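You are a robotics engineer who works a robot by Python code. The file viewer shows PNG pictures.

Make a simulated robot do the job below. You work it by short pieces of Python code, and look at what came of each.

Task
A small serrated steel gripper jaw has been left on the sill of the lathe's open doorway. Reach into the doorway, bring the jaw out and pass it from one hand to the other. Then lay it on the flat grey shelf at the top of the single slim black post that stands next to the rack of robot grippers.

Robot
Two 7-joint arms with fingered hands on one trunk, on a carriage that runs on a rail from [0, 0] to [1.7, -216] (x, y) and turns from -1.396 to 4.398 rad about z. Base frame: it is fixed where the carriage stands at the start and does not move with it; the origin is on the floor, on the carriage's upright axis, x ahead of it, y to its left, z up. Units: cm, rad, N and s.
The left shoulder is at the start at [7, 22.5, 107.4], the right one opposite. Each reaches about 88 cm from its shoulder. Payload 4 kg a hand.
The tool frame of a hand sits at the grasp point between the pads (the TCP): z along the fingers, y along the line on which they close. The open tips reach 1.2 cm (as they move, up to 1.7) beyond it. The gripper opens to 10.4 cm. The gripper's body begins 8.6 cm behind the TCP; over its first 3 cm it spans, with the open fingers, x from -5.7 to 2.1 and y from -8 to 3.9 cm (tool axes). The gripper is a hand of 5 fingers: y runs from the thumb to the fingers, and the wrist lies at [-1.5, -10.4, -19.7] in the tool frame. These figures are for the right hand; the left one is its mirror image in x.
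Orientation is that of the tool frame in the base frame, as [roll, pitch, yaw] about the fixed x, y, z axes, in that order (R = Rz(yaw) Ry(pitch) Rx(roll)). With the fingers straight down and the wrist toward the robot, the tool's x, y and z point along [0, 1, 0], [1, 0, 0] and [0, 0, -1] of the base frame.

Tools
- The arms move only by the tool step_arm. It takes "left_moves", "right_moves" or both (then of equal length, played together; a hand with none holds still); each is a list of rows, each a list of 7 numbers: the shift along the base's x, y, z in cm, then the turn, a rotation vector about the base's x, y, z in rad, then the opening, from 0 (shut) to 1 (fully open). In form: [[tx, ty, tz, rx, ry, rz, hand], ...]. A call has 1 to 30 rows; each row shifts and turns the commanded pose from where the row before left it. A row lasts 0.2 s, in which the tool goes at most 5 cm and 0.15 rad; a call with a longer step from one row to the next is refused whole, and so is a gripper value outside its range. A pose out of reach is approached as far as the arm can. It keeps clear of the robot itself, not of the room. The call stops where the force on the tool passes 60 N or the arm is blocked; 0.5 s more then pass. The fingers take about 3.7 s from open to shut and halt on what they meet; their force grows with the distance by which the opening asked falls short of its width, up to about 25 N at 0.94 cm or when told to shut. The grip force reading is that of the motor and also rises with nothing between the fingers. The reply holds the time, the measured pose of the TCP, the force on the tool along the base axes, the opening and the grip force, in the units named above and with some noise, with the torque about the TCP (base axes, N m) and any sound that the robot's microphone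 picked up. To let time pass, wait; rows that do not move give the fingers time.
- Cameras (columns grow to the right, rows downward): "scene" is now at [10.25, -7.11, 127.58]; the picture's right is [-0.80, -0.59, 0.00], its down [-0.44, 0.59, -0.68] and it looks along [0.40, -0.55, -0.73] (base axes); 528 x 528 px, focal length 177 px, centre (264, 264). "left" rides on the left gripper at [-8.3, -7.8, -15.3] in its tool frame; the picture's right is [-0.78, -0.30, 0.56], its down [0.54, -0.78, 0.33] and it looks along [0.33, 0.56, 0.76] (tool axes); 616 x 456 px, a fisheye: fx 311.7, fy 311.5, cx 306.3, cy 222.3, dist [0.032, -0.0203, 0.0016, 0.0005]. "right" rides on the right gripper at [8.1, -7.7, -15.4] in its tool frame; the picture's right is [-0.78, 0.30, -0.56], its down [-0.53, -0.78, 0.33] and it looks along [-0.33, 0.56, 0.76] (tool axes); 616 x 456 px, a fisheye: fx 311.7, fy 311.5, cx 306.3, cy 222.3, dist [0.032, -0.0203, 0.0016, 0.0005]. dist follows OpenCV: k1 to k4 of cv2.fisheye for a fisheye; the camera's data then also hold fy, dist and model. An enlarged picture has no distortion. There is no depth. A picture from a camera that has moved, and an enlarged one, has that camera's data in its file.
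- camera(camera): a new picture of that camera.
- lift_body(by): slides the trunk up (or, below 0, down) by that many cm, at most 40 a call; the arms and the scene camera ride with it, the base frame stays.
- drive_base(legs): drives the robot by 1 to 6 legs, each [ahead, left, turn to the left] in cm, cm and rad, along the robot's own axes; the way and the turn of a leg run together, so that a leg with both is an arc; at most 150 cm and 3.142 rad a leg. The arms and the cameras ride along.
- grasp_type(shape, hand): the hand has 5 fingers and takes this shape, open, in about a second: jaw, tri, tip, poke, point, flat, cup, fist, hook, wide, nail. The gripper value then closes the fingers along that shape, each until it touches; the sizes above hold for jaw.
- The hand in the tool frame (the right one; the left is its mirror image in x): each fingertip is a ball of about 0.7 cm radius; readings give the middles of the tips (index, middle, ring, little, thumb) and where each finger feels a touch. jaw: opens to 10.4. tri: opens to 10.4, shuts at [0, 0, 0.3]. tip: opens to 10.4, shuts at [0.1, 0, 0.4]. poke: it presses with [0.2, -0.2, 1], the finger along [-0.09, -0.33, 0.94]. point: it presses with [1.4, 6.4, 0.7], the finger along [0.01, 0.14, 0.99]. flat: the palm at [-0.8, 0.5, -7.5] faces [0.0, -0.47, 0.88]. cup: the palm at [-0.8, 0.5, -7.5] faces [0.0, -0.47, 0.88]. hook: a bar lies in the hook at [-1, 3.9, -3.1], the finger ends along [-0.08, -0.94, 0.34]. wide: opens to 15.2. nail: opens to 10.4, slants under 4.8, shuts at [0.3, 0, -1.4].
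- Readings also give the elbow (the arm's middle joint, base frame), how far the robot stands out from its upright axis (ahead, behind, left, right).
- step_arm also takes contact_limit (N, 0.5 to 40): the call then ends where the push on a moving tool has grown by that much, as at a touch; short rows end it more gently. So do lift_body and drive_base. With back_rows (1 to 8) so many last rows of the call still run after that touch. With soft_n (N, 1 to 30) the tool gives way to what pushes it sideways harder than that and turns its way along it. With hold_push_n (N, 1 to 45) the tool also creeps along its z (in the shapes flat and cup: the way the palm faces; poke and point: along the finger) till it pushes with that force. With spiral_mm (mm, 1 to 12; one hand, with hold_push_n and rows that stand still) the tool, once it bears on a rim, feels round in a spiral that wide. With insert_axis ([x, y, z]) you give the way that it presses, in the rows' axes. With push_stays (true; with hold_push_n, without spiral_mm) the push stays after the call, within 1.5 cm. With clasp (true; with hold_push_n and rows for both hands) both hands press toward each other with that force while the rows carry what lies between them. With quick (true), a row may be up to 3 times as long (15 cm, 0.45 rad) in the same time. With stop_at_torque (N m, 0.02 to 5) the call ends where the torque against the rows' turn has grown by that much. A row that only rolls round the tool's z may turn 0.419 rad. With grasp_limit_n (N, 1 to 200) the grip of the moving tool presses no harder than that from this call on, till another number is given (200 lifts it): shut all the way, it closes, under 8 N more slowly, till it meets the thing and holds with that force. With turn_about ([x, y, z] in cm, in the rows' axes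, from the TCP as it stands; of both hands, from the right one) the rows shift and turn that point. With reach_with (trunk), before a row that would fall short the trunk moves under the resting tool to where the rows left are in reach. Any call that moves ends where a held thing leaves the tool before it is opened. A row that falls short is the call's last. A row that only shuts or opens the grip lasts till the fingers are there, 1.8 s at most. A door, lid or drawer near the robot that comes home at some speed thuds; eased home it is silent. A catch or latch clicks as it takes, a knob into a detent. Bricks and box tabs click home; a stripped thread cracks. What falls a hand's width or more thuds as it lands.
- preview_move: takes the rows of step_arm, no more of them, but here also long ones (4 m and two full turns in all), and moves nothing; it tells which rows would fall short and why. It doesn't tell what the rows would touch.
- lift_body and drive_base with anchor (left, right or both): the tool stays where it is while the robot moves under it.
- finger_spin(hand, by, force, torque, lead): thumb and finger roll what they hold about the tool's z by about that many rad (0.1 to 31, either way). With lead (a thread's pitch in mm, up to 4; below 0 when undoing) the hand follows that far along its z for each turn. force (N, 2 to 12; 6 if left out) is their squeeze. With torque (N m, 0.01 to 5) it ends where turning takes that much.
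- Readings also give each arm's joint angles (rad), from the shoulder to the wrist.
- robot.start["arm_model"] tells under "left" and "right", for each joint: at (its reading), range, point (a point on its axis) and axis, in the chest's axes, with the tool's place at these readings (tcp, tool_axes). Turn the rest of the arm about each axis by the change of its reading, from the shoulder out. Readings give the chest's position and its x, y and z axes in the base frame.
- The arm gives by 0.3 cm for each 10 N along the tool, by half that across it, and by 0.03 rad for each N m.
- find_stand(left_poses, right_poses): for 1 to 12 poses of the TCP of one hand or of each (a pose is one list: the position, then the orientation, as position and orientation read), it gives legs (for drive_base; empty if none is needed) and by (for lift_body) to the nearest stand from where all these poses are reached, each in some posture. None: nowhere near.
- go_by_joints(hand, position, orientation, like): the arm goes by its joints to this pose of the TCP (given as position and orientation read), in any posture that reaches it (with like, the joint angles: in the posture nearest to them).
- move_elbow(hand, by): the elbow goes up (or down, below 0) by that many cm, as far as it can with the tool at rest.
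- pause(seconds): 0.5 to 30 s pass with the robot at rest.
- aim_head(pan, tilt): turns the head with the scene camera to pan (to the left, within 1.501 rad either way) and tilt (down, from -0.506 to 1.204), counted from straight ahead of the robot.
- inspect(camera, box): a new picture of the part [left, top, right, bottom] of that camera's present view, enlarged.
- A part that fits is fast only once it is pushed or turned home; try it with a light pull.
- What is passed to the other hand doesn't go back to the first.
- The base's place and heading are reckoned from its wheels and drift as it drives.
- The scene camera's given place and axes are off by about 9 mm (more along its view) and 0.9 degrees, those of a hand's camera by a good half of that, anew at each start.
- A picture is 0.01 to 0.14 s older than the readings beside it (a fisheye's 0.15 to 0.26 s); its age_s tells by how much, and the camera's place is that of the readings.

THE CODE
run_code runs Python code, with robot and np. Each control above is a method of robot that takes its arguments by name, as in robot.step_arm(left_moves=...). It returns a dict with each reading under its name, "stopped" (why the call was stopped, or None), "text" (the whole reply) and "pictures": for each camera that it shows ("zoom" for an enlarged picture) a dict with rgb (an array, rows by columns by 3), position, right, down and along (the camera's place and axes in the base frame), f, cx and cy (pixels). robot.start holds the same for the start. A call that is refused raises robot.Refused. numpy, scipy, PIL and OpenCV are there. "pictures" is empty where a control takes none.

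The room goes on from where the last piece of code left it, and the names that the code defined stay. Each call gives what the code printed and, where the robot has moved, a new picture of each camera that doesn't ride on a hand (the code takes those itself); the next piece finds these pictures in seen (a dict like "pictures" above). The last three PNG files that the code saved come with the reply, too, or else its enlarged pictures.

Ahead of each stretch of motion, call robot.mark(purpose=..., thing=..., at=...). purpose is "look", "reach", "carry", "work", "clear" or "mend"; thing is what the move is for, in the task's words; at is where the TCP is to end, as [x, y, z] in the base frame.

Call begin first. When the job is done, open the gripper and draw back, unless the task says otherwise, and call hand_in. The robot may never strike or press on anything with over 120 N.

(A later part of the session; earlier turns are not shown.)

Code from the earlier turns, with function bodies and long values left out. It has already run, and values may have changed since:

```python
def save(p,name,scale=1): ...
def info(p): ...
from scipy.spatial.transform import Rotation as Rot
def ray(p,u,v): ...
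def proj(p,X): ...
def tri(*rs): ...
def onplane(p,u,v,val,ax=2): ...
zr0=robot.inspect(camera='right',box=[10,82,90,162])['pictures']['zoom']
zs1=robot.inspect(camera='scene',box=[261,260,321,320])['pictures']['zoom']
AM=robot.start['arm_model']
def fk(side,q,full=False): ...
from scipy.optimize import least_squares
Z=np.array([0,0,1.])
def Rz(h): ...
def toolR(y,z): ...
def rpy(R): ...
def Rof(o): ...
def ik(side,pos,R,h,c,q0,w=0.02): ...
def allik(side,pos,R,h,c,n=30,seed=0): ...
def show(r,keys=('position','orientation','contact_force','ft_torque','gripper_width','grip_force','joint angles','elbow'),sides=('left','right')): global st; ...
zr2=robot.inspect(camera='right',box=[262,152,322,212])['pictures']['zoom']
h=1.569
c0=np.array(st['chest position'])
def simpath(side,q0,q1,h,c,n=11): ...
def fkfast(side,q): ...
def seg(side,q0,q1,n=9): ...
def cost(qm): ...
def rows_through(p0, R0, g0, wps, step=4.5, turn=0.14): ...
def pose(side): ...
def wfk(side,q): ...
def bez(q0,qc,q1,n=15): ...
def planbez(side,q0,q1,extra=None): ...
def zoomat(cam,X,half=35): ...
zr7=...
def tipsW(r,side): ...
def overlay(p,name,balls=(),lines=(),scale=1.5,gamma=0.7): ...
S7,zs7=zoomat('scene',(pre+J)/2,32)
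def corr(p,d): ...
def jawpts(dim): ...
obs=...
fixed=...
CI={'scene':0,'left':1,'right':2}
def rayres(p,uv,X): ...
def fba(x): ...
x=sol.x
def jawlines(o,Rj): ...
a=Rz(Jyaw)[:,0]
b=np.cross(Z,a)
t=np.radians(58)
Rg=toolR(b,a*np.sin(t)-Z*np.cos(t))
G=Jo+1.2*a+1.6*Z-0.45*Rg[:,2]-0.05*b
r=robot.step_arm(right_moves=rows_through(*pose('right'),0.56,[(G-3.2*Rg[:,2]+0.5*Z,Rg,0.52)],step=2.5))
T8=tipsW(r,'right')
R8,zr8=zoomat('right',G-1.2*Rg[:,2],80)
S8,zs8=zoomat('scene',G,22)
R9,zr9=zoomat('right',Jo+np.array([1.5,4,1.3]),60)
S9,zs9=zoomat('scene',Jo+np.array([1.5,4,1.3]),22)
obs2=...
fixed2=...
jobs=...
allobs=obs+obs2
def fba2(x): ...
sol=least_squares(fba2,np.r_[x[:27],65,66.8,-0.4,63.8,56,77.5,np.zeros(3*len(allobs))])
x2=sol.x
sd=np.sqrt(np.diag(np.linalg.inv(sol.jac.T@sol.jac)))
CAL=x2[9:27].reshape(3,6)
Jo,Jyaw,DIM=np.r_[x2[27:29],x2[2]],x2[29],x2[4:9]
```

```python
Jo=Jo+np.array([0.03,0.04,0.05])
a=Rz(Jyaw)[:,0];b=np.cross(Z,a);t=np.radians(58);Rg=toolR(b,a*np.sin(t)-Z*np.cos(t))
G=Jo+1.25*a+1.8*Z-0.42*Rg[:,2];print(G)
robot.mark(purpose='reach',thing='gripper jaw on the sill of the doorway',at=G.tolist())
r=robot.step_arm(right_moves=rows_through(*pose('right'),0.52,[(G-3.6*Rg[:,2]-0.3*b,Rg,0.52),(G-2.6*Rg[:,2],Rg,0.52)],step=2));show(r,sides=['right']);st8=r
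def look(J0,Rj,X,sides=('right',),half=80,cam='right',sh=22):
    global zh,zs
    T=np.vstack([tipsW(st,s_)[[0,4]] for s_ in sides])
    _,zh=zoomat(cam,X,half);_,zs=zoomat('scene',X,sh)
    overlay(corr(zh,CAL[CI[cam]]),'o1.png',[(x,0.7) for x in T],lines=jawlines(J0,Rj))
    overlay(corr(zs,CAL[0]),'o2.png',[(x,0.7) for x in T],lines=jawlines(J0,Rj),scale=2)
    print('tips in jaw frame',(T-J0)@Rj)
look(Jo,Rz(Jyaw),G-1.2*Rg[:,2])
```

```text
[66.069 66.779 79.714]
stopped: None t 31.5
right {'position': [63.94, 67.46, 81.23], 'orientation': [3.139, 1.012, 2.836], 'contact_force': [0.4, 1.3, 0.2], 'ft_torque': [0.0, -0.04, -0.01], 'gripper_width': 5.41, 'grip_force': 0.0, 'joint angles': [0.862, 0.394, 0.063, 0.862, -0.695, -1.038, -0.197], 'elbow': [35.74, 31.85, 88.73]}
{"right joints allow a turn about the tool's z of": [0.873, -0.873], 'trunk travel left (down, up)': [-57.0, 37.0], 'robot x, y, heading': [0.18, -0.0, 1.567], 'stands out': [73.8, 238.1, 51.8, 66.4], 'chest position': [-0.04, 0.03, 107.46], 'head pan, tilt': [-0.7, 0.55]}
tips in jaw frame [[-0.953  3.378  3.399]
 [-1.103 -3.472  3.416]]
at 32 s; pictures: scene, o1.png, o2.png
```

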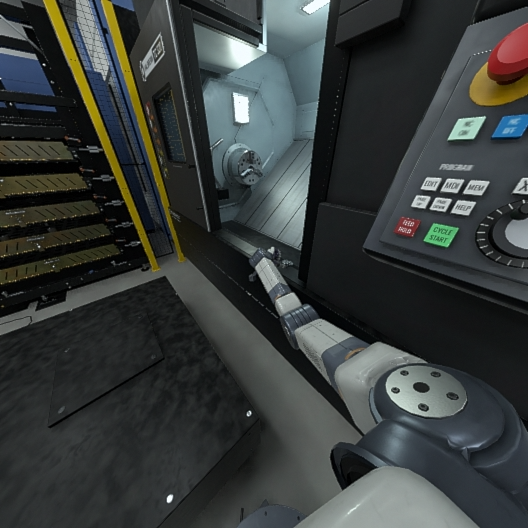

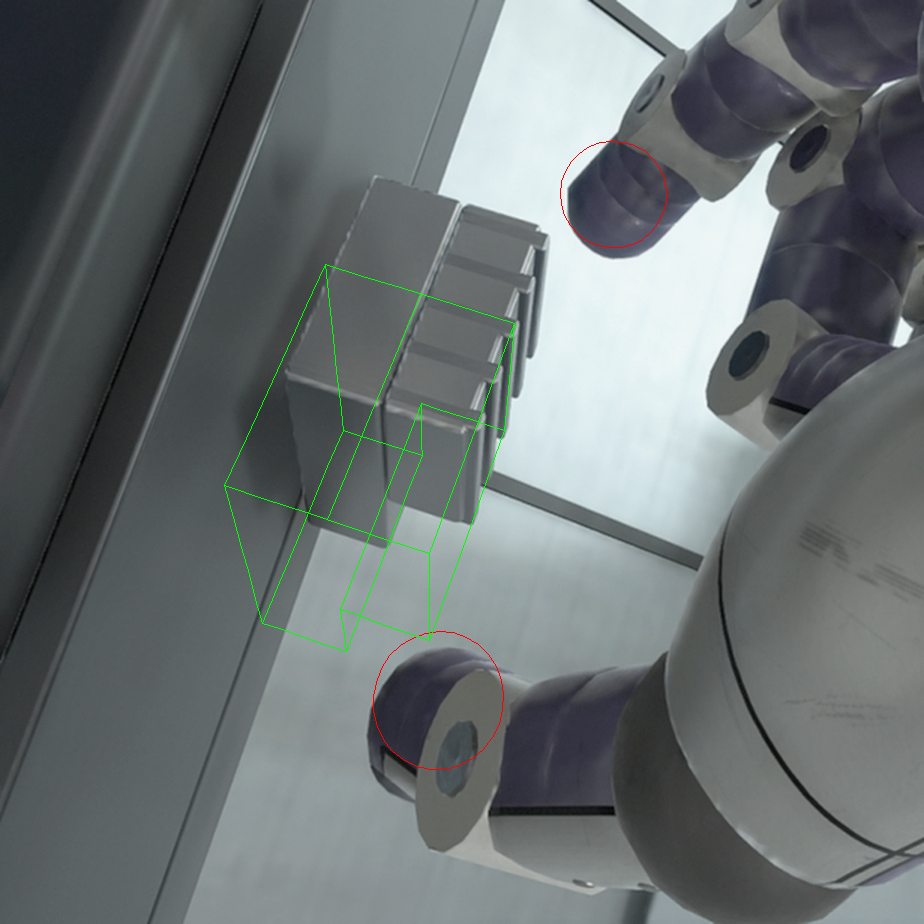

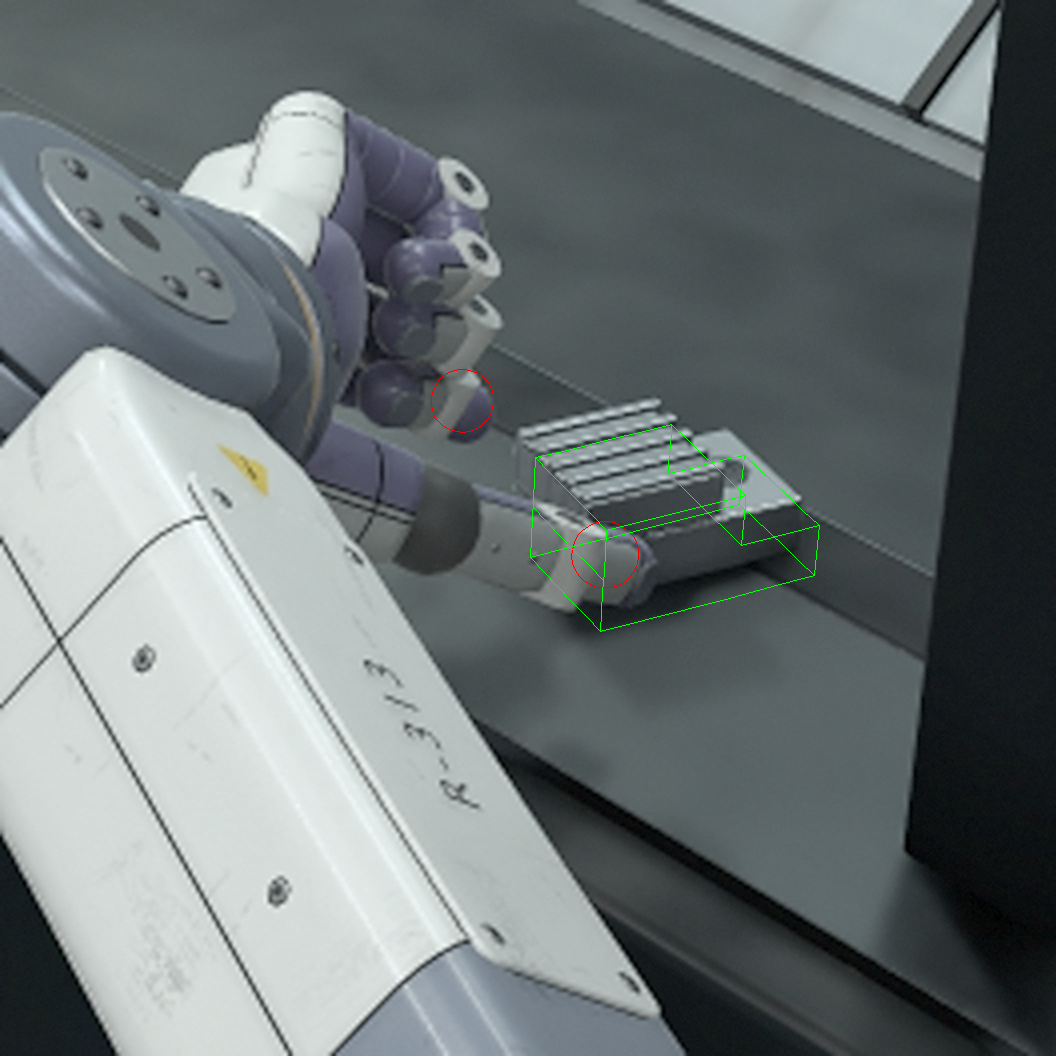

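```python
zhA,zsA=zh,zs
r=robot.pause(seconds=1.0);show(r,sides=['right'])
look(Jo,Rz(Jyaw),G-1.2*Rg[:,2])
def fitjaw(ob,o0,R0,flat=True):
    JP=jawpts(DIM)
    def f(x):
        Rj=Rot.from_rotvec(x[3:]).as_matrix()@R0;out=[]
        for cam,p,s_,d in ob:
            pc=corr(p,CAL[CI[cam]])
            for k,uv in d.items(): out.append(rayres(pc,np.array(uv)/s_,x[:3]+Rj@JP[k])/0.05)
        if flat: out.append(np.r_[x[3:5]/0.001,(x[2]-o0[2])/0.05])
        return np.concatenate(out)
    s_=least_squares(f,np.r_[o0,0,0,0]);print('rms',np.sqrt(np.mean(s_.fun**2))*0.05)
    return s_.x[:3],Rot.from_rotvec(s_.x[3:]).as_matrix()@R0
o_,R_=fitjaw([('right',zhA,1.5,dict(A=(285,371),B=(375,175),C=(382,404),D=(464,202),G=(474,523),H=(388,549),M=(310,521))),('scene',zsA,2,dict(E=(518,431),F=(659,397),H=(802,499),I=(728,428),G=(726,471)))],Jo,Rz(Jyaw));print(o_,np.degrees(rpy(R_)))
```

```text
stopped: None t 32.5
right {'position': [63.93, 67.43, 81.27], 'orientation': [3.136, 1.012, 2.833], 'contact_force': [0.0, -0.4, 0.2], 'ft_torque': [0.0, 0.0, -0.01], 'gripper_width': 5.41, 'grip_force': 0.0, 'joint angles': [0.86, 0.394, 0.063, 0.867, -0.693, -1.037, -0.197], 'elbow': [35.35, 31.91, 88.56]}
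{'left_mean force': [0.27, 0.26, -0.05], 'right_mean force': [0.07, 0.13, 0.13], 'trunk travel left (down, up)': [-57.0, 37.0], 'robot x, y, heading': [0.18, -0.0, 1.567], 'stands out': [73.8, 238.1, 51.9, 66.4], 'chest position': [-0.05, 0.02, 107.46], 'head pan, tilt': [-0.7, 0.55]}
tips in jaw frame [[-0.952  3.346  3.444]
 [-1.106 -3.504  3.451]]
rms 0.1085752217772126
[66.148 68.605 77.581] [ -0.002   0.029 -18.886]
at 33 s; pictures: scene, o1.png, o2.png
```

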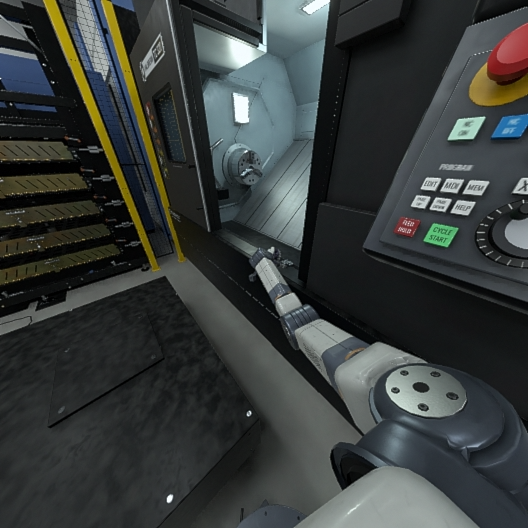

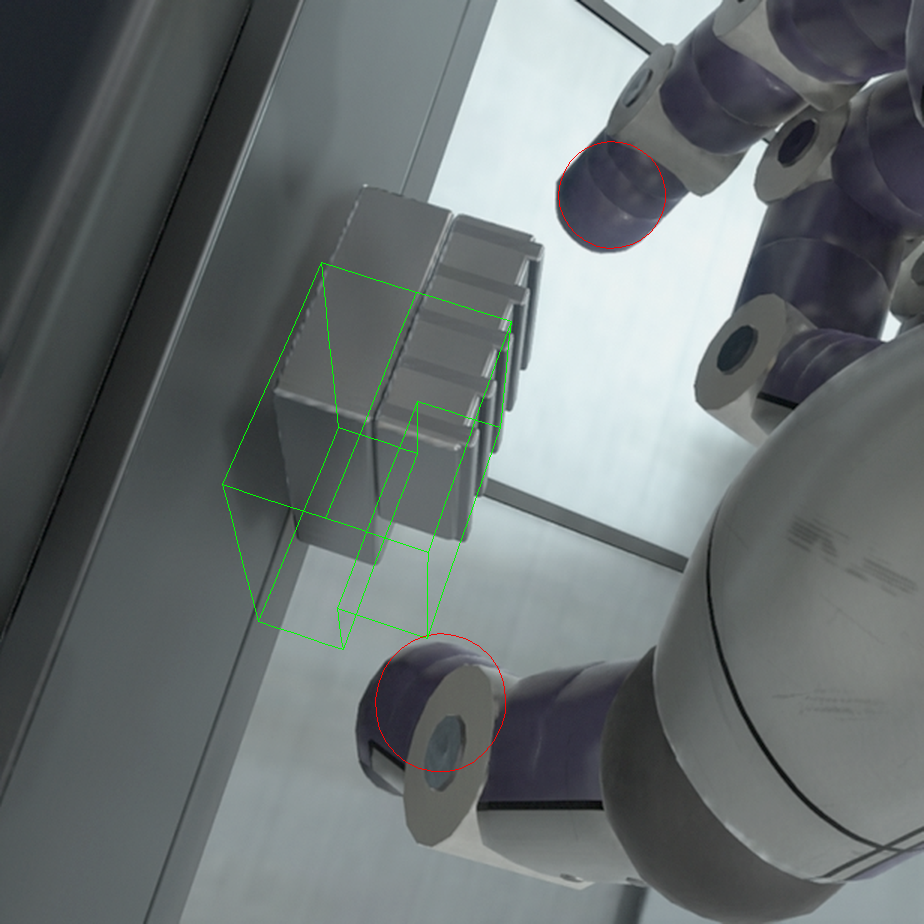

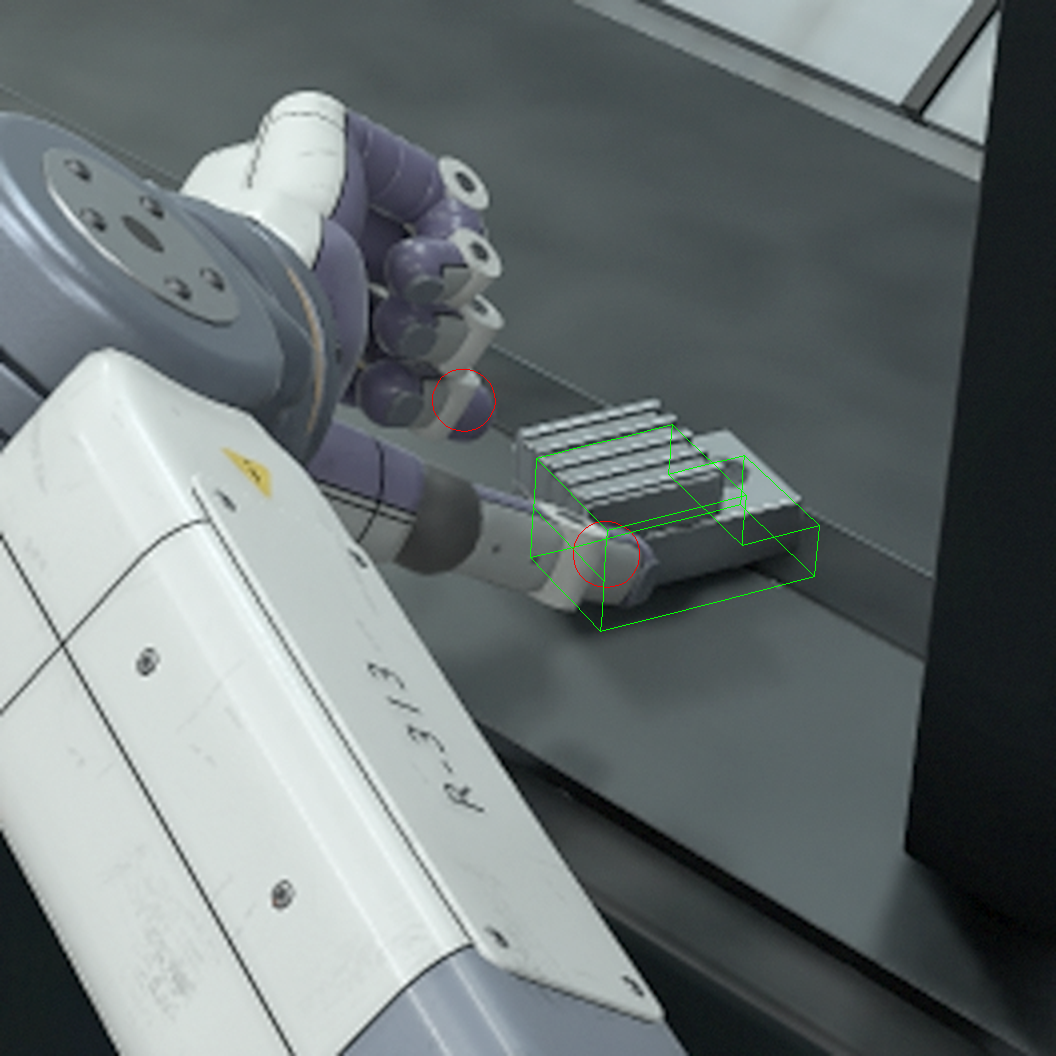

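```python
ob=[('right',zh,1.5,dict(A=(274,389),B=(362,183),C=(372,421),D=(456,214),G=(468,540),H=(377,567),M=(298,539),E=(543,243),K=(478,443))),('scene',zs,2,dict(E=(518,431),F=(659,397),H=(802,499),I=(728,428),G=(726,471)))]
for cz in (-0.73,0,-0.45):
    CAL[2,2]=cz;o_,R_=fitjaw(ob,Jo,Rz(Jyaw));print(cz,o_,np.degrees(rpy(R_)))
Jo,Jyaw=o_,rpy(R_)[2]
a=Rz(Jyaw)[:,0];b=np.cross(Z,a);Rg=toolR(b,a*np.sin(t)-Z*np.cos(t))
G=Jo+1.25*a+1.8*Z-0.42*Rg[:,2];print(G)
robot.mark(purpose='reach',thing='gripper jaw on the sill of the doorway',at=G.tolist())
rows=rows_through(*pose('right'),0.52,[(G-2.2*Rg[:,2],Rg,0.52),(G,Rg,0.47)],step=1.2)+[[0,0,0,0,0,0,0.47]]
r=robot.step_arm(right_moves=rows,contact_limit=5);show(r,sides=['right'])
look(Jo,Rz(Jyaw),G)
```

```text
rms 0.06438582992289886
-0.73 [65.949 68.384 77.674] [ -0.009   0.015 -18.949]
rms 0.09467280577602127
0 [66.069 68.513 77.645] [ -0.009   0.03  -18.913]
rms 0.07521026563288415
-0.45 [65.995 68.433 77.663] [ -0.009   0.021 -18.935]
[66.84  68.143 79.686]
stopped: None t 34.6
right {'position': [66.83, 68.23, 79.64], 'orientation': [3.139, 1.013, 2.821], 'contact_force': [-1.1, 0.5, 1.5], 'ft_torque': [0.02, 0.01, -0.02], 'gripper_width': 4.95, 'grip_force': 0.0, 'joint angles': [0.96, 0.426, 0.037, 0.628, -0.744, -0.925, -0.096], 'elbow': [36.5, 33.58, 91.17]}
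{"right joints allow a turn about the tool's z of": [0.524, -0.524], 'trunk travel left (down, up)': [-57.0, 37.0], 'robot x, y, heading': [0.18, -0.0, 1.567], 'stands out': [74.6, 238.1, 51.9, 69.2], 'chest position': [-0.06, 0.02, 107.46], 'head pan, tilt': [-0.7, 0.55]}
tips in jaw frame [[ 1.101  3.252  1.793]
 [ 1.152 -3.158  1.836]]
at 35 s; pictures: scene, o1.png, o2.png
```

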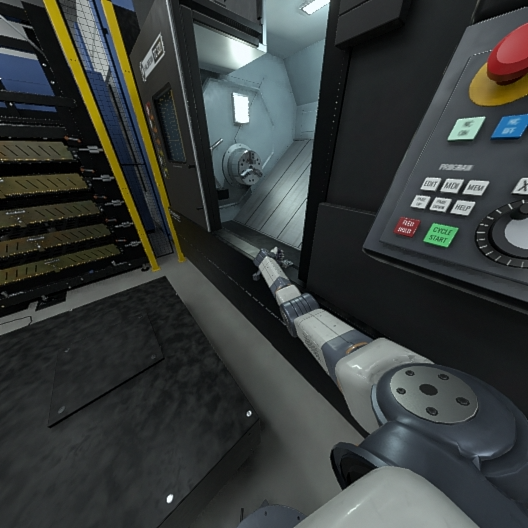

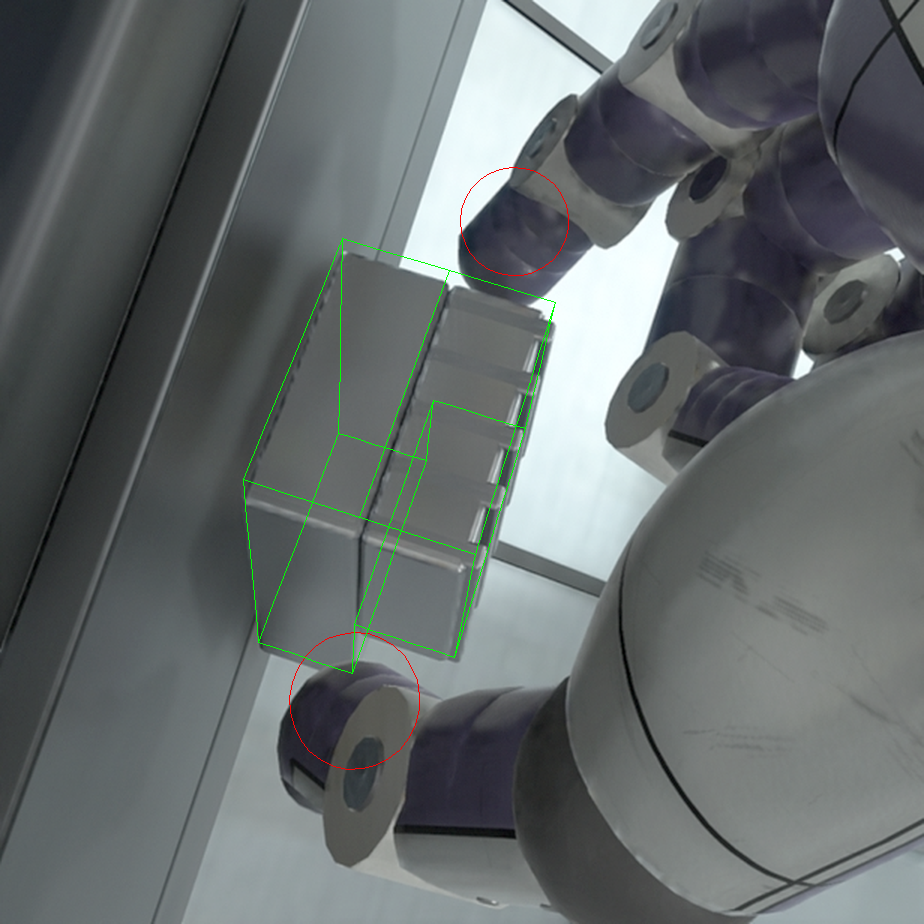

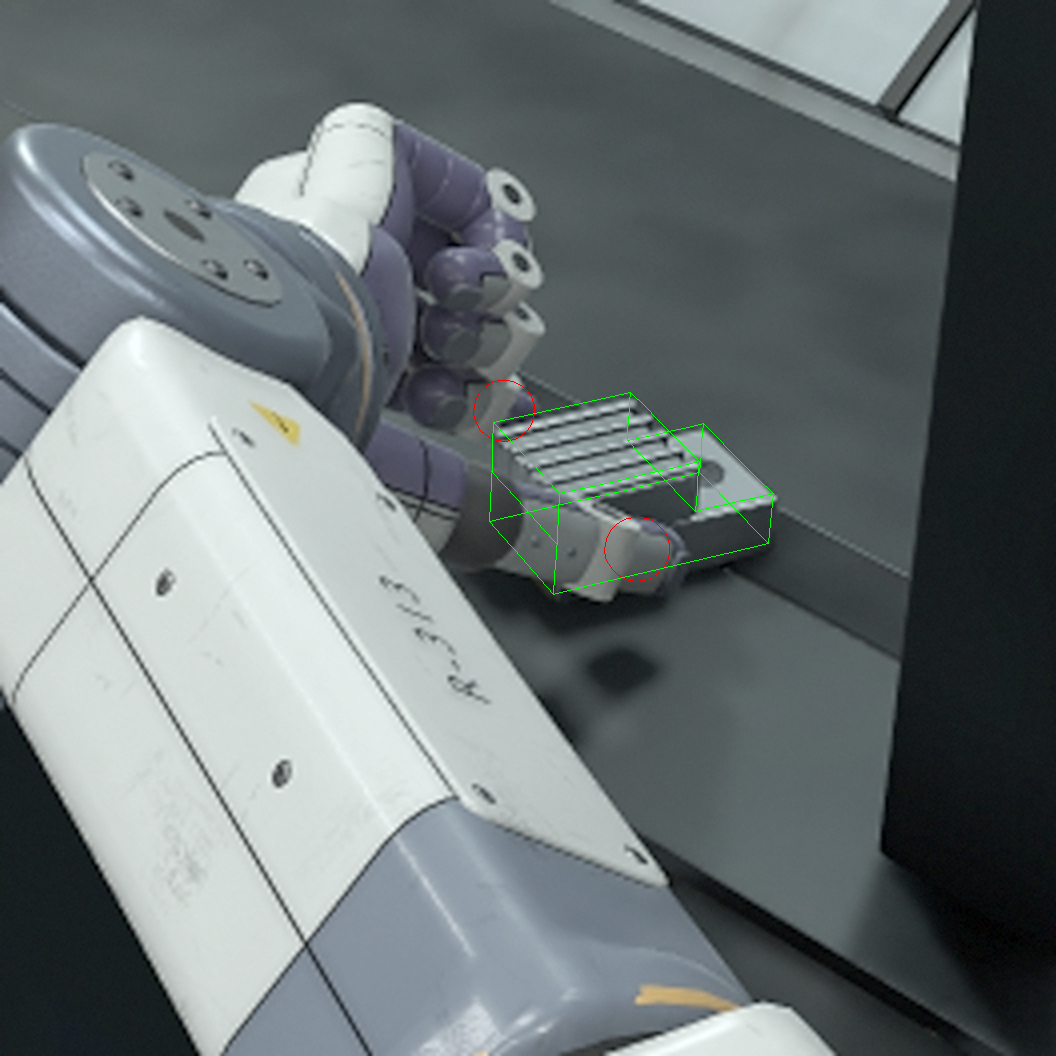

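```python
r=robot.step_arm(right_moves=[[0,0,0,0,0,0,0]]*2);show(r,sides=['right']);print(r['right_fingertips'])
look(Jo,Rz(Jyaw),G)
```

```text
stopped: None t 37.2
right {'position': [66.9, 68.32, 79.59], 'orientation': [-3.138, 1.01, 2.825], 'contact_force': [-0.5, 0.2, 0.5], 'ft_torque': [-0.02, 0.01, 0.05], 'gripper_width': 2.59, 'grip_force': 25.0, 'joint angles': [0.958, 0.428, 0.038, 0.632, -0.742, -0.925, -0.099], 'elbow': [36.54, 33.27, 91.18]}
{'left_mean force': [0.04, -0.12, -0.17], 'right_mean force': [0.12, 0.14, 0.31], 'right_touch': [[-0.1, 1.76, 0.41], None, None, None, [0.09, -1.6, 0.35]], "right joints allow a turn about the tool's z of": [0.524, -0.524], 'trunk travel left (down, up)': [-57.0, 37.0], 'robot x, y, heading': [0.18, -0.0, 1.567], 'stands out': [74.6, 238.1, 51.8, 69.0], 'chest position': [-0.04, 0.04, 107.46], 'head pan, tilt': [-0.7, 0.55]}
[[-0.12, 2.26, 0.31], [-0.96, -0.31, -5.79], [-2.5, -0.56, -6.35], [-3.68, -0.69, -6.99], [0.0, -2.04, 0.32]]
tips in jaw frame [[ 1.195  2.45   1.859]
 [ 1.186 -1.851  1.761]]
at 37 s; pictures: scene, o1.png, o2.png
```

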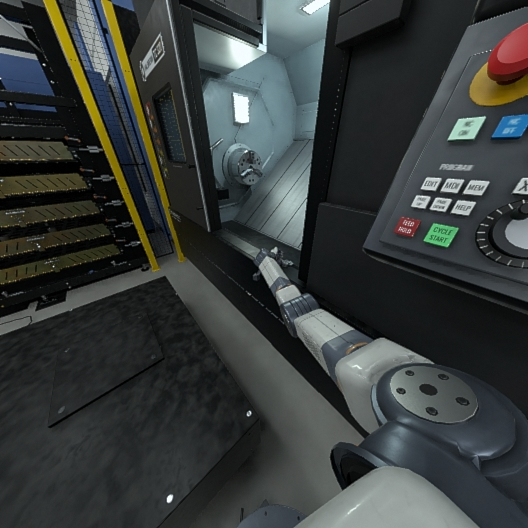

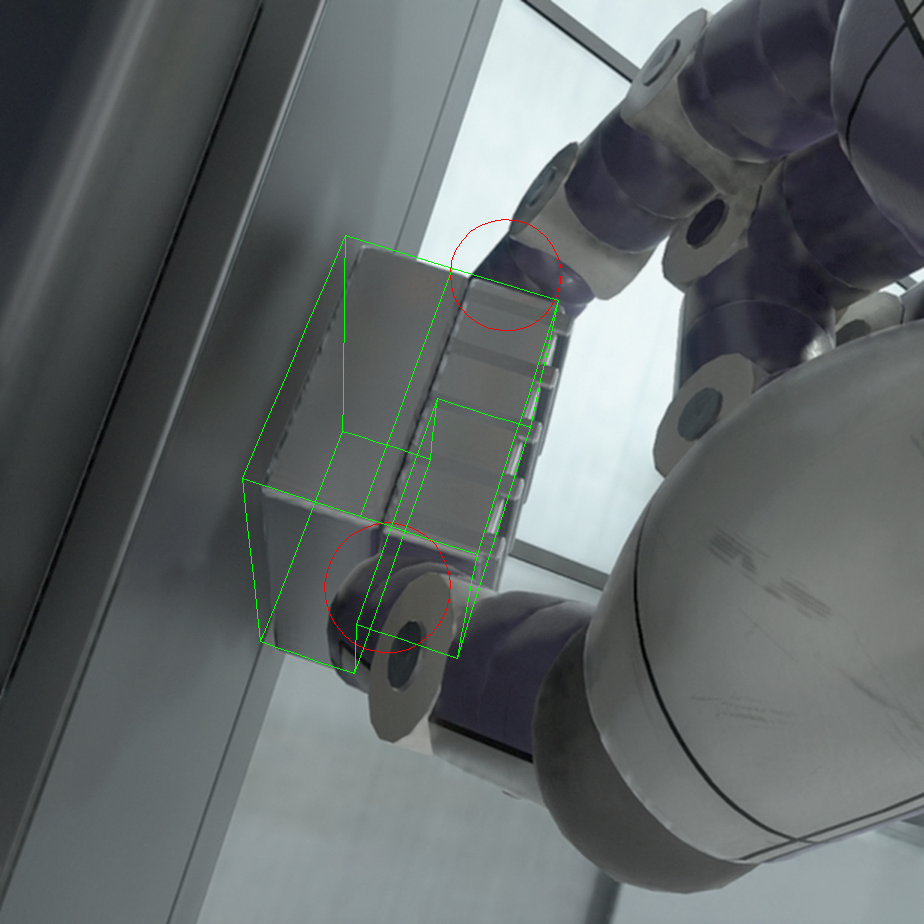

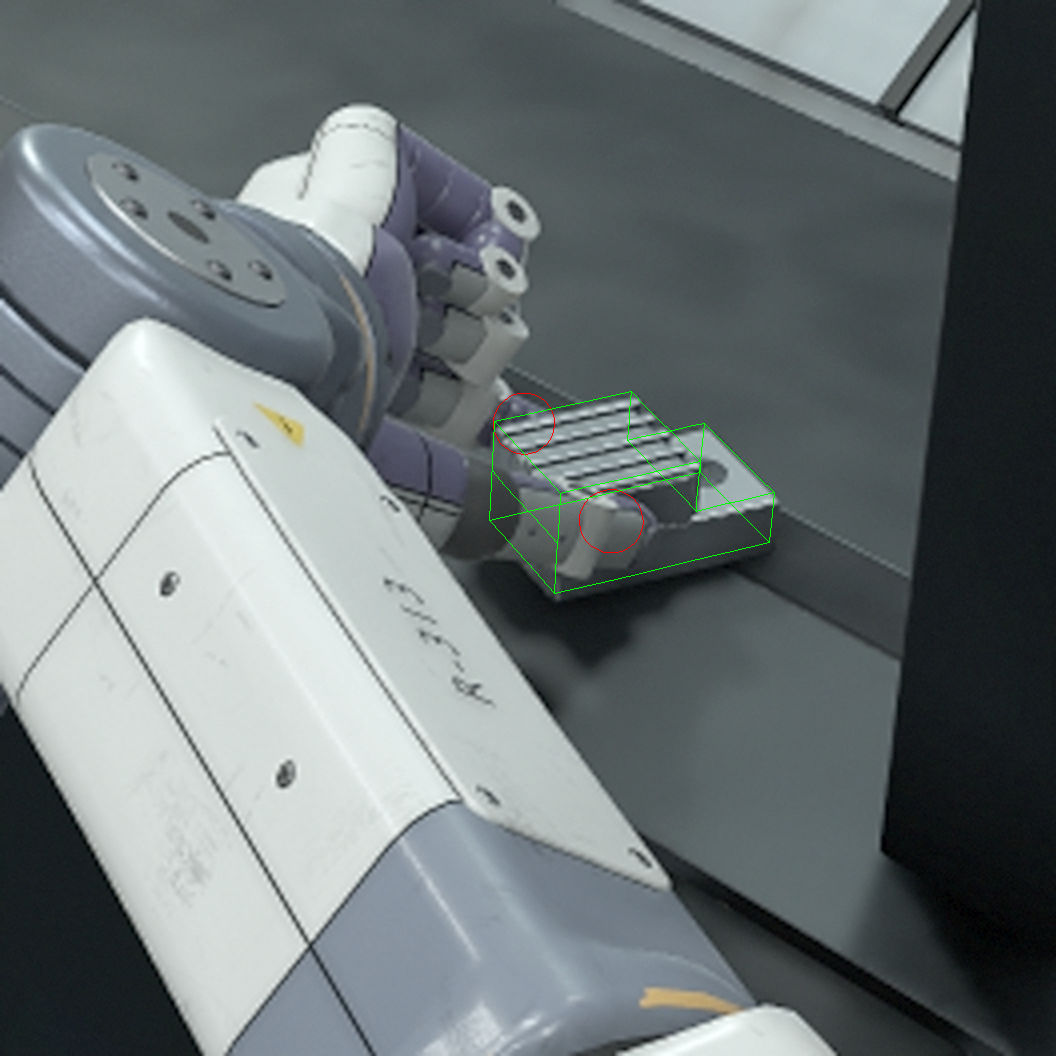

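```python
p_,R_=pose('right');JoT=R_.T@(Jo+0.15*b-p_);RjT=R_.T@Rz(Jyaw)
def jawW(side='right'):
    p_,R_=pose(side);return p_+R_@JoT,R_@RjT
robot.mark(purpose='carry',thing='gripper jaw, out of the doorway',at=[5,50,95])
r=robot.step_arm(right_moves=[[0,0,0.6,0,0,0,0],[-0.5,0,0.8,0,0,0,0],[-1.2,0,0.8,0,0,0,0],[-1.5,0,0.5,0,0,0,0],[0,0,0,0,0,0,0],[0,0,0,0,0,0,0]]);show(r,sides=['right']);print(r['right_fingertips'])
look(*jawW(),pose('right')[0])
```

```text
stopped: None t 38.7
right {'position': [63.69, 68.05, 82.42], 'orientation': [-3.141, 1.01, 2.822], 'contact_force': [0.3, 0.7, -2.8], 'ft_torque': [0.0, 0.04, 0.05], 'gripper_width': 2.62, 'grip_force': 25.2, 'joint angles': [0.906, 0.387, 0.051, 0.829, -0.71, -1.056, -0.187], 'elbow': [35.51, 32.77, 89.53]}
{'left_mean force': [0.01, 0.11, -0.01], 'right_mean force': [-0.24, -0.25, -2.84], 'right_touch': [[0.03, 1.8, 0.4], None, None, None, [0.1, -1.67, 0.24]], "right joints allow a turn about the tool's z of": [0.698, -0.698], 'trunk travel left (down, up)': [-57.0, 37.0], 'robot x, y, heading': [0.18, -0.0, 1.567], 'stands out': [74.5, 238.1, 51.8, 65.9], 'chest position': [0.16, 0.13, 107.48], 'head pan, tilt': [-0.7, 0.55]}
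[[-0.12, 2.26, 0.31], [-0.9, -0.19, -5.9], [-2.52, -0.31, -6.58], [-3.68, -0.54, -7.08], [0.13, -2.0, 0.32]]
tips in jaw frame [[ 1.195  2.3    1.859]
 [ 1.117 -1.962  1.65 ]]
at 39 s; pictures: scene, o1.png, o2.png
```

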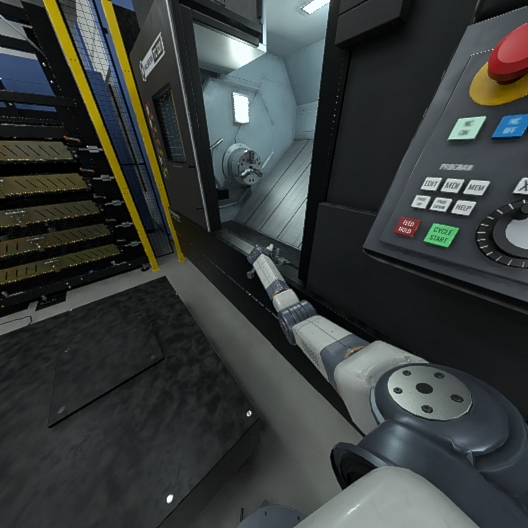

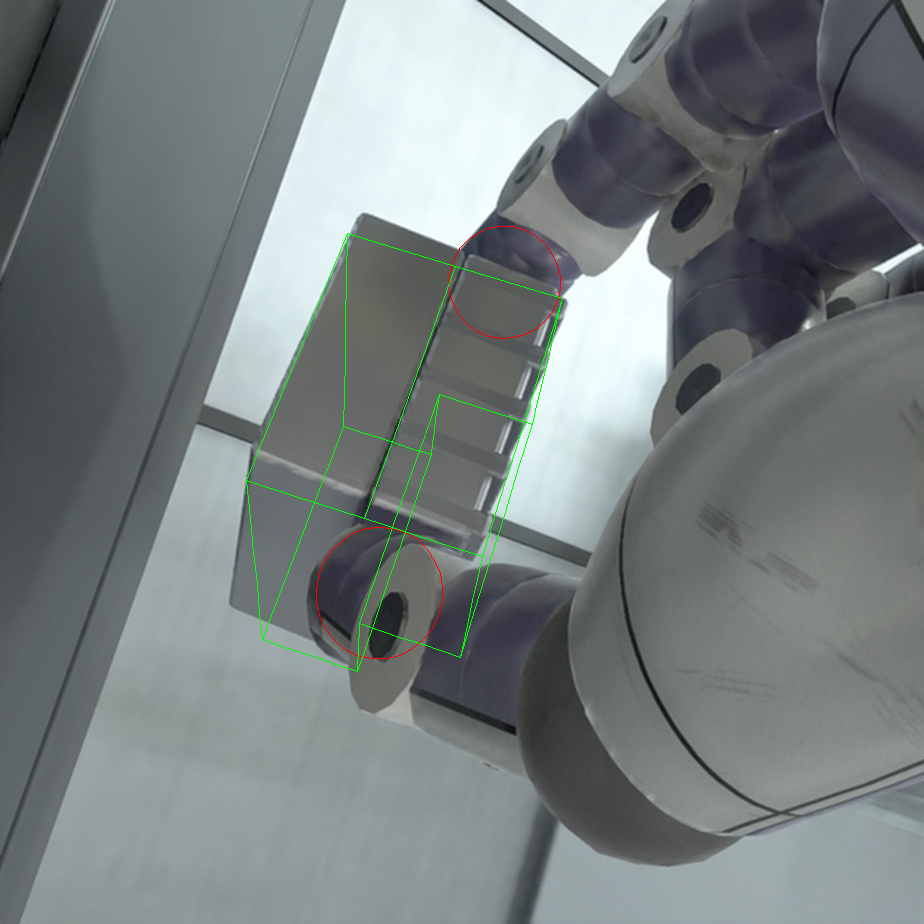

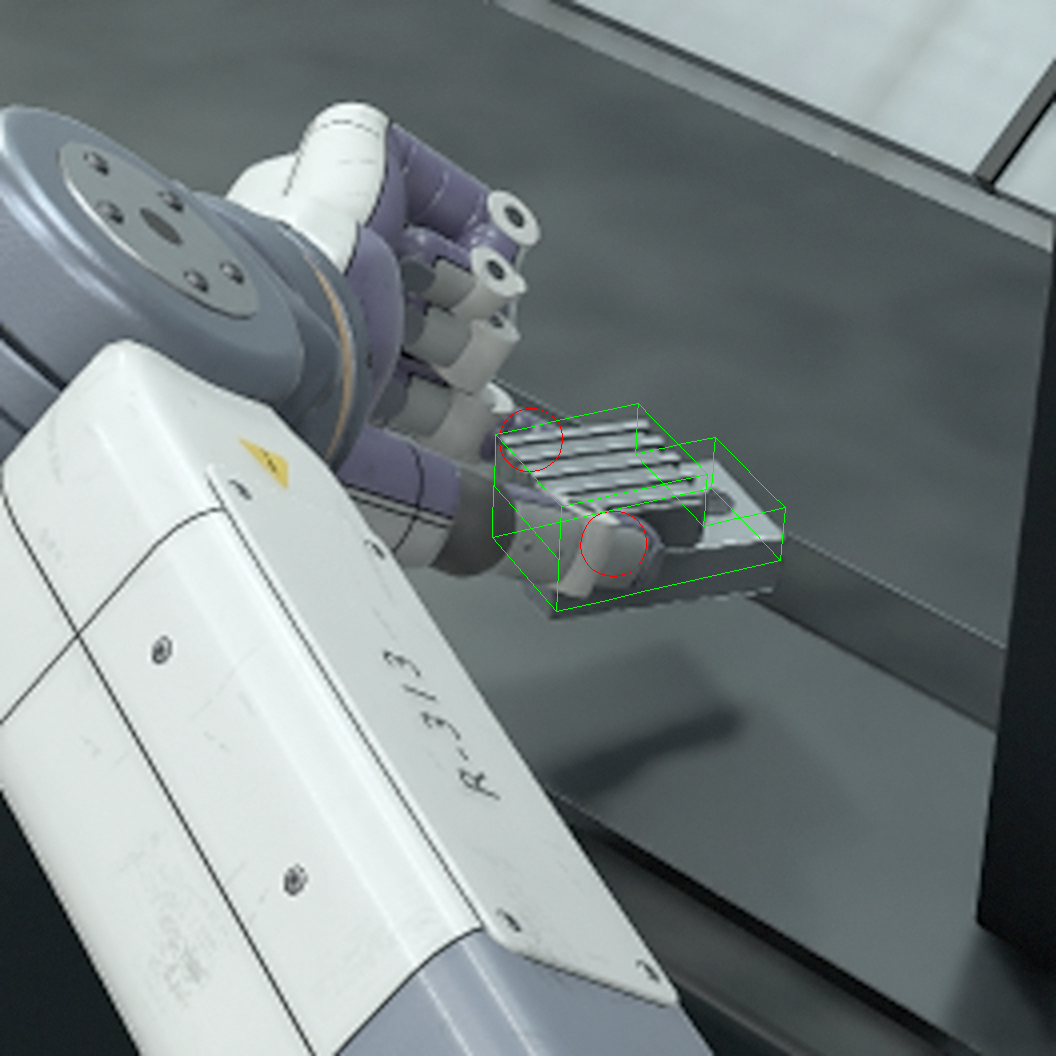

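```python
ob=[('right',zh,1.5,dict(A=(253,445),B=(361,213),C=(369,497),D=(469,254),M=(230,604),E=(567,300),K=(480,549))),('scene',zs,2,dict(E=(498,435),F=(645,420),H=(783,540),I=(718,461),G=(710,496),M=(773,591),A=(551,619)))]
o_,R_=fitjaw(ob,*jawW(),flat=False);print(o_,np.degrees(rpy(R_)),(tipsW(st,'right')[[0,4]]-o_)@R_)
p_,Rr=pose('right');JoT=Rr.T@(o_-p_);RjT=Rr.T@R_
ql=np.array(st['left_joint angles']);qr=np.array(st['right_joint angles'])
def leftgrasp(o,Rj,tl,ca=3.15,cc=1.0):
    A_,B_,C_=Rj.T;Rl=toolR(-B_,-A_*np.sin(tl)-C_*np.cos(tl));return o+ca*A_+cc*C_-0.35*Rl[:,2],Rl
def ikm(side,pos,R,q0,hh=None,c=None):
    hh=h if hh is None else hh;c=c0 if c is None else c
    lo,hi=np.array(AM[side]['range']).T;pc=Rz(hh).T@(pos-c);Rc=Rz(hh).T@R
    def f(q):
        p,Rq,P=fkfast(side,q);return np.r_[p-pc,14*(Rq-Rc).ravel(),0.03*(q-q0),0.5*np.maximum(0,0.3-np.minimum(q-lo,hi-q))]
    s_=least_squares(f,np.clip(q0,lo+1e-3,hi-1e-3),bounds=(lo,hi),max_nfev=40);q=s_.x
    return q,np.linalg.norm(s_.fun[:12]),np.min(np.r_[q-lo,hi-q]),Rz(hh)@fkfast(side,q)[2][3]+c
import itertools,time
t0=time.time();out=[]
for X,Y,Zh,phi,pit in itertools.product([42],[5,15],[95,105,115],[10,35,60],[30]):
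    Rj=Rz(h+np.radians(phi))@Rot.from_rotvec([0,np.radians(pit),0]).as_matrix();pr=Rz(h)@np.array([X,Y,0])+[0,0,Zh];Rr=Rj@RjT.T;o=pr+Rr@JoT
    A1=ikm('right',pr,Rr,qr);A2=ikm('left',*leftgrasp(o,Rj,np.radians(20)),ql)
    print((X,Y,Zh,phi,pit),'R',np.round(A1[0],1),round(A1[1],1),round(A1[2],2),np.round(A1[3]),'L',np.round(A2[0],1),round(A2[1],1),round(A2[2],2),np.round(A2[3]))
print(time.time()-t0)
```

```text
rms 0.06946982391084695
[62.788 68.567 80.462] [  2.277   6.492 -20.537] [[ 1.043  2.182  1.939]
 [ 1.106 -2.085  1.899]]
(42, 5, 95, 10, 30) R [ 0.9  0.2 -0.7  2.3  0.9 -1.7 -0.6] 0.0 0.26 [27. 34. 87.] L [-1.2  2.5  1.   1.6  2.9 -1.1 -0.6] 3.5 0.0 [-40.  34. 118.]
(42, 5, 95, 35, 30) R [ 0.9  0.2 -0.6  2.1  1.3 -1.7 -1. ] 0.0 0.3 [27. 34. 87.] L [-1.2  2.3  1.   1.9  2.9 -0.8 -0.4] 1.0 0.0 [-46.  30. 116.]
(42, 5, 95, 60, 30) R [ 1.   0.2 -0.7  1.9  1.7 -1.7 -1.4] 0.0 0.29 [29. 36. 90.] L [-1.   2.2  0.8  2.1  2.6 -0.3  0. ] 0.0 0.12 [-50.  25. 116.]
(42, 5, 105, 10, 30) R [ 1.2  0.2 -0.7  2.1  1.2 -1.7 -0.4] 0.0 0.3 [28. 39. 98.] L [-1.2  2.5  1.2  1.5  2.9 -1.3 -0.4] 1.8 0.0 [-41.  34. 119.]
(42, 5, 105, 35, 30) R [ 1.2  0.2 -0.6  2.   1.5 -1.7 -0.9] 0.0 0.3 [27. 39. 96.] L [-1.1  2.3  1.2  1.8  2.8 -0.9 -0.2] 0.0 0.03 [-47.  29. 117.]
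(42, 5, 105, 60, 30) R [ 1.2  0.2 -0.7  1.8  1.8 -1.7 -1.3] 0.0 0.29 [28. 39. 98.] L [-0.8  2.1  0.9  2.1  2.6 -0.5  0.3] 0.0 0.3 [-51.  22. 119.]
(42, 5, 115, 10, 30) R [ 1.5  0.2 -0.7  2.   1.4 -1.7 -0.4] 0.0 0.29 [ 28.  41. 108.] L [-1.2  2.6  1.4  1.4  2.9 -1.5 -0.2] 0.8 0.0 [-40.  34. 119.]
(42, 5, 115, 35, 30) R [ 1.5  0.2 -0.6  1.8  1.7 -1.7 -0.8] 0.0 0.29 [ 27.  41. 106.] L [-1.1  2.3  1.4  1.7  2.8 -1.1  0.1] 0.0 0.08 [-46.  28. 119.]
(42, 5, 115, 60, 30) R [ 1.5  0.2 -0.7  1.6  2.  -1.7 -1.3] 0.0 0.29 [ 28.  41. 108.] L [-0.8  2.1  1.1  2.   2.6 -0.7  0.5] 0.0 0.3 [-50.  21. 121.]
(42, 15, 95, 10, 30) R [ 0.9 -0.1 -0.8  2.   0.7 -1.7 -0.6] 0.0 0.3 [18. 34. 88.] L [-1.2  2.4  0.9  1.6  2.9 -1.3 -0.7] 2.1 0.0 [-45.  31. 117.]
(42, 15, 95, 35, 30) R [ 0.9 -0.1 -0.7  1.9  1.1 -1.7 -1. ] 0.0 0.3 [18. 34. 87.] L [-1.1  2.1  0.9  1.8  2.9 -1.  -0.5] 0.0 0.0 [-51.  25. 114.]
(42, 15, 95, 60, 30) R [ 1.  -0.1 -0.7  1.7  1.5 -1.7 -1.4] 0.0 0.29 [19. 36. 90.] L [-0.9  1.9  0.7  2.1  2.7 -0.6 -0.2] 0.0 0.21 [-54.  17. 113.]
(42, 15, 105, 10, 30) R [ 1.3 -0.1 -0.8  1.9  1.  -1.7 -0.4] 0.0 0.3 [18. 39. 98.] L [-1.2  2.3  1.2  1.5  2.9 -1.5 -0.5] 0.8 0.0 [-45.  30. 117.]
(42, 15, 105, 35, 30) R [ 1.2 -0.1 -0.7  1.8  1.3 -1.7 -0.9] 0.0 0.3 [18. 39. 96.] L [-1.   2.1  1.1  1.7  2.8 -1.2 -0.3] 0.0 0.03 [-51.  24. 116.]
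(42, 15, 105, 60, 30) R [ 1.3 -0.1 -0.7  1.6  1.6 -1.7 -1.3] 0.0 0.29 [19. 40. 99.] L [-0.8  1.9  0.9  2.   2.6 -0.8  0.1] 0.0 0.29 [-55.  16. 114.]
(42, 15, 115, 10, 30) R [ 1.6 -0.1 -0.7  1.8  1.2 -1.7 -0.4] 0.0 0.29 [ 18.  41. 109.] L [-1.2  2.4  1.4  1.4  2.9 -1.7 -0.3] 0.3 0.0 [-44.  31. 118.]
(42, 15, 115, 35, 30) R [ 1.5 -0.1 -0.6  1.6  1.4 -1.7 -0.8] 0.0 0.29 [ 18.  41. 106.] L [-1.   2.1  1.3  1.6  2.8 -1.3 -0.1] 0.0 0.05 [-50.  24. 118.]
(42, 15, 115, 60, 30) R [ 1.5 -0.1 -0.7  1.4  1.8 -1.7 -1.3] 0.0 0.29 [ 18.  41. 108.] L [-0.8  1.9  1.2  1.9  2.6 -1.   0.4] 0.0 0.29 [-54.  17. 116.]
0.6143436431884766
at 39 s; pictures: none, as the robot has not moved
```

```python
def Ry(x): return Rot.from_rotvec([0,x,0]).as_matrix()
def Rx(x): return Rot.from_rotvec([x,0,0]).as_matrix()
e0=np.array(rpy(jawW()[1]));e1=np.array([0,np.radians(25),h+np.radians(58)])
prH=Rz(h)@np.array([43,3,0])+[0,0,108];RjH=Rof(e1);RrH=RjH@RjT.T;oH=prH+RrH@JoT
plG,RlG=leftgrasp(oH,RjH,np.radians(22));plP=plG-7*RlG[:,2]
WR=np.array([-1.5,-10.4,-19.7])*0.4
pr0,Rr0=pose('right');pl0,Rl0=pose('left')
n=30;v=np.minimum(1,np.minimum(np.arange(1,n+1),np.arange(n,0,-1))/4.);S=np.cumsum(v)/v.sum()
def slerp(R0,R1,f): return Rot.from_rotvec(f*Rot.from_matrix(R1@R0.T).as_rotvec()).as_matrix()@R0
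def torows(p0,R0,W):
    rows=[]
    for p,R,g in W: rows.append([float(x) for x in np.r_[p-p0,Rot.from_matrix(R@R0.T).as_rotvec(),g]]);p0,R0=p,R
    return rows
WRs=[];WLs=[]
for s_ in S:
    Rr=Rof(e0+(e1-e0)*s_)@RjT.T;m=(1-s_)*(pr0+Rr0@WR)+s_*(prH+RrH@WR);WRs.append((m-Rr@WR,Rr,0))
    WLs.append((pl0+(plP-pl0)*s_,slerp(Rl0,RlG,s_),1-0.48*s_))
rr,rl=torows(pr0,Rr0,WRs),torows(pl0,Rl0,WLs)
print(np.linalg.norm(np.array(rr)[:,:3],axis=1).max(),np.linalg.norm(np.array(rr)[:,3:6],axis=1).max())
q1,q2=qr,ql
for i in range(n):
    A1=ikm('right',*WRs[i][:2],q1);A2=ikm('left',*WLs[i][:2],q2);q1,q2=A1[0],A2[0]
    if i%3==2: print(np.round(WRs[i][0]),np.round(q1,1),round(A1[1],1),np.round(A1[3]),'|',np.round(WLs[i][0]),np.round(q2,1),round(A2[1],1),np.round(A2[3]))
print(robot.preview_move(right_moves=rr,left_moves=rl)['text'])
rr2=torows(pr0,Rr0,WRs[2::3]+[WRs[-1]]);rl2=torows(pl0,Rl0,WLs[2::3]+[(plG,RlG,0.5)])
print(robot.preview_move(right_moves=rr2,left_moves=rl2)['text'])
```

```text
3.0702653793104484 0.11012799641016366
[60. 68. 84.] [ 0.8  0.4  0.1  1.1 -0.5 -1.1 -0.4] 0.0 [35. 31. 86.] | [-43.  39. 142.] [-0.1  2.5  0.8  0.8  2.2 -1.9 -0.1] 0.0 [-42.  11. 135.]
[53. 68. 87.] [ 0.6  0.4  0.1  1.5 -0.2 -1.2 -0.7] 0.0 [36. 27. 83.] | [-39.  40. 138.] [-0.1  2.4  0.8  1.   2.3 -1.8  0.1] 0.0 [-45.  10. 133.]
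[45. 66. 89.] [ 0.6  0.4  0.1  1.7  0.1 -1.3 -0.9] 0.0 [36. 25. 82.] | [-35.  41. 135.] [-0.1  2.3  0.9  1.2  2.3 -1.7  0.3] 0.0 [-47.  11. 131.]
[36. 65. 92.] [ 0.6  0.4  0.   1.9  0.4 -1.4 -1. ] 0.0 [37. 25. 83.] | [-31.  42. 131.] [-0.1  2.2  0.9  1.4  2.4 -1.6  0.4] 0.0 [-49.  11. 129.]
[28. 62. 95.] [ 0.6  0.4  0.   2.   0.7 -1.6 -1.1] 0.0 [36. 27. 84.] | [-27.  42. 127.] [-0.2  2.2  0.9  1.5  2.4 -1.5  0.4] 0.0 [-50.  12. 127.]
[20. 58. 98.] [ 0.7  0.4 -0.   2.   0.9 -1.7 -1.2] 0.0 [35. 29. 85.] | [-23.  43. 124.] [-0.3  2.1  0.9  1.6  2.5 -1.3  0.4] 0.0 [-50.  13. 126.]
[ 13.  54. 101.] [ 0.9  0.4 -0.2  2.   1.3 -1.7 -1.2] 0.0 [36. 32. 88.] | [-19.  44. 120.] [-0.4  2.1  0.9  1.7  2.6 -1.1  0.4] 0.0 [-50.  15. 125.]
[  6.  50. 104.] [ 1.   0.4 -0.4  2.   1.5 -1.7 -1.2] 0.0 [35. 35. 92.] | [-15.  45. 116.] [-0.5  2.1  1.   1.8  2.6 -1.   0.4] 0.0 [-51.  18. 123.]
[ -0.  45. 107.] [ 1.2  0.3 -0.5  1.9  1.7 -1.7 -1.3] 0.0 [32. 38. 97.] | [-11.  46. 113.] [-0.8  2.1  1.1  1.9  2.6 -0.9  0.4] 0.0 [-50.  21. 121.]
[ -3.  43. 108.] [ 1.3  0.3 -0.6  1.8  1.9 -1.7 -1.3] 0.0 [30. 39. 99.] | [ -9.  47. 111.] [-0.9  2.2  1.2  1.9  2.6 -0.8  0.3] 0.0 [-50.  23. 120.]
every row is in reach
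left fingertips at the last pose, as now bent (base frame): [[-5.5, 51.3, 111.3], [-6.3, 51.9, 110.0], [-7.5, 52.8, 109.0], [-9.7, 53.8, 109.2], [-12.1, 41.6, 110.9]]
right fingertips at the last pose, as now bent (base frame): [[-4.3, 41.3, 107.7], [-0.2, 41.6, 113.1], [-0.8, 42.2, 114.7], [-1.3, 42.5, 115.8], [-2.0, 44.9, 107.7]]
every row is in reach
left fingertips at the last pose, as now bent (base frame): [[-1.1, 48.5, 106.6], [-1.9, 49.2, 105.3], [-3.1, 50.1, 104.3], [-5.3, 51.1, 104.5], [-7.7, 38.9, 106.2]]
right fingertips at the last pose, as now bent (base frame): [[-4.3, 41.3, 107.7], [-0.2, 41.6, 113.1], [-0.8, 42.2, 114.7], [-1.3, 42.5, 115.8], [-2.0, 44.9, 107.7]]
at 39 s; pictures: scene
```

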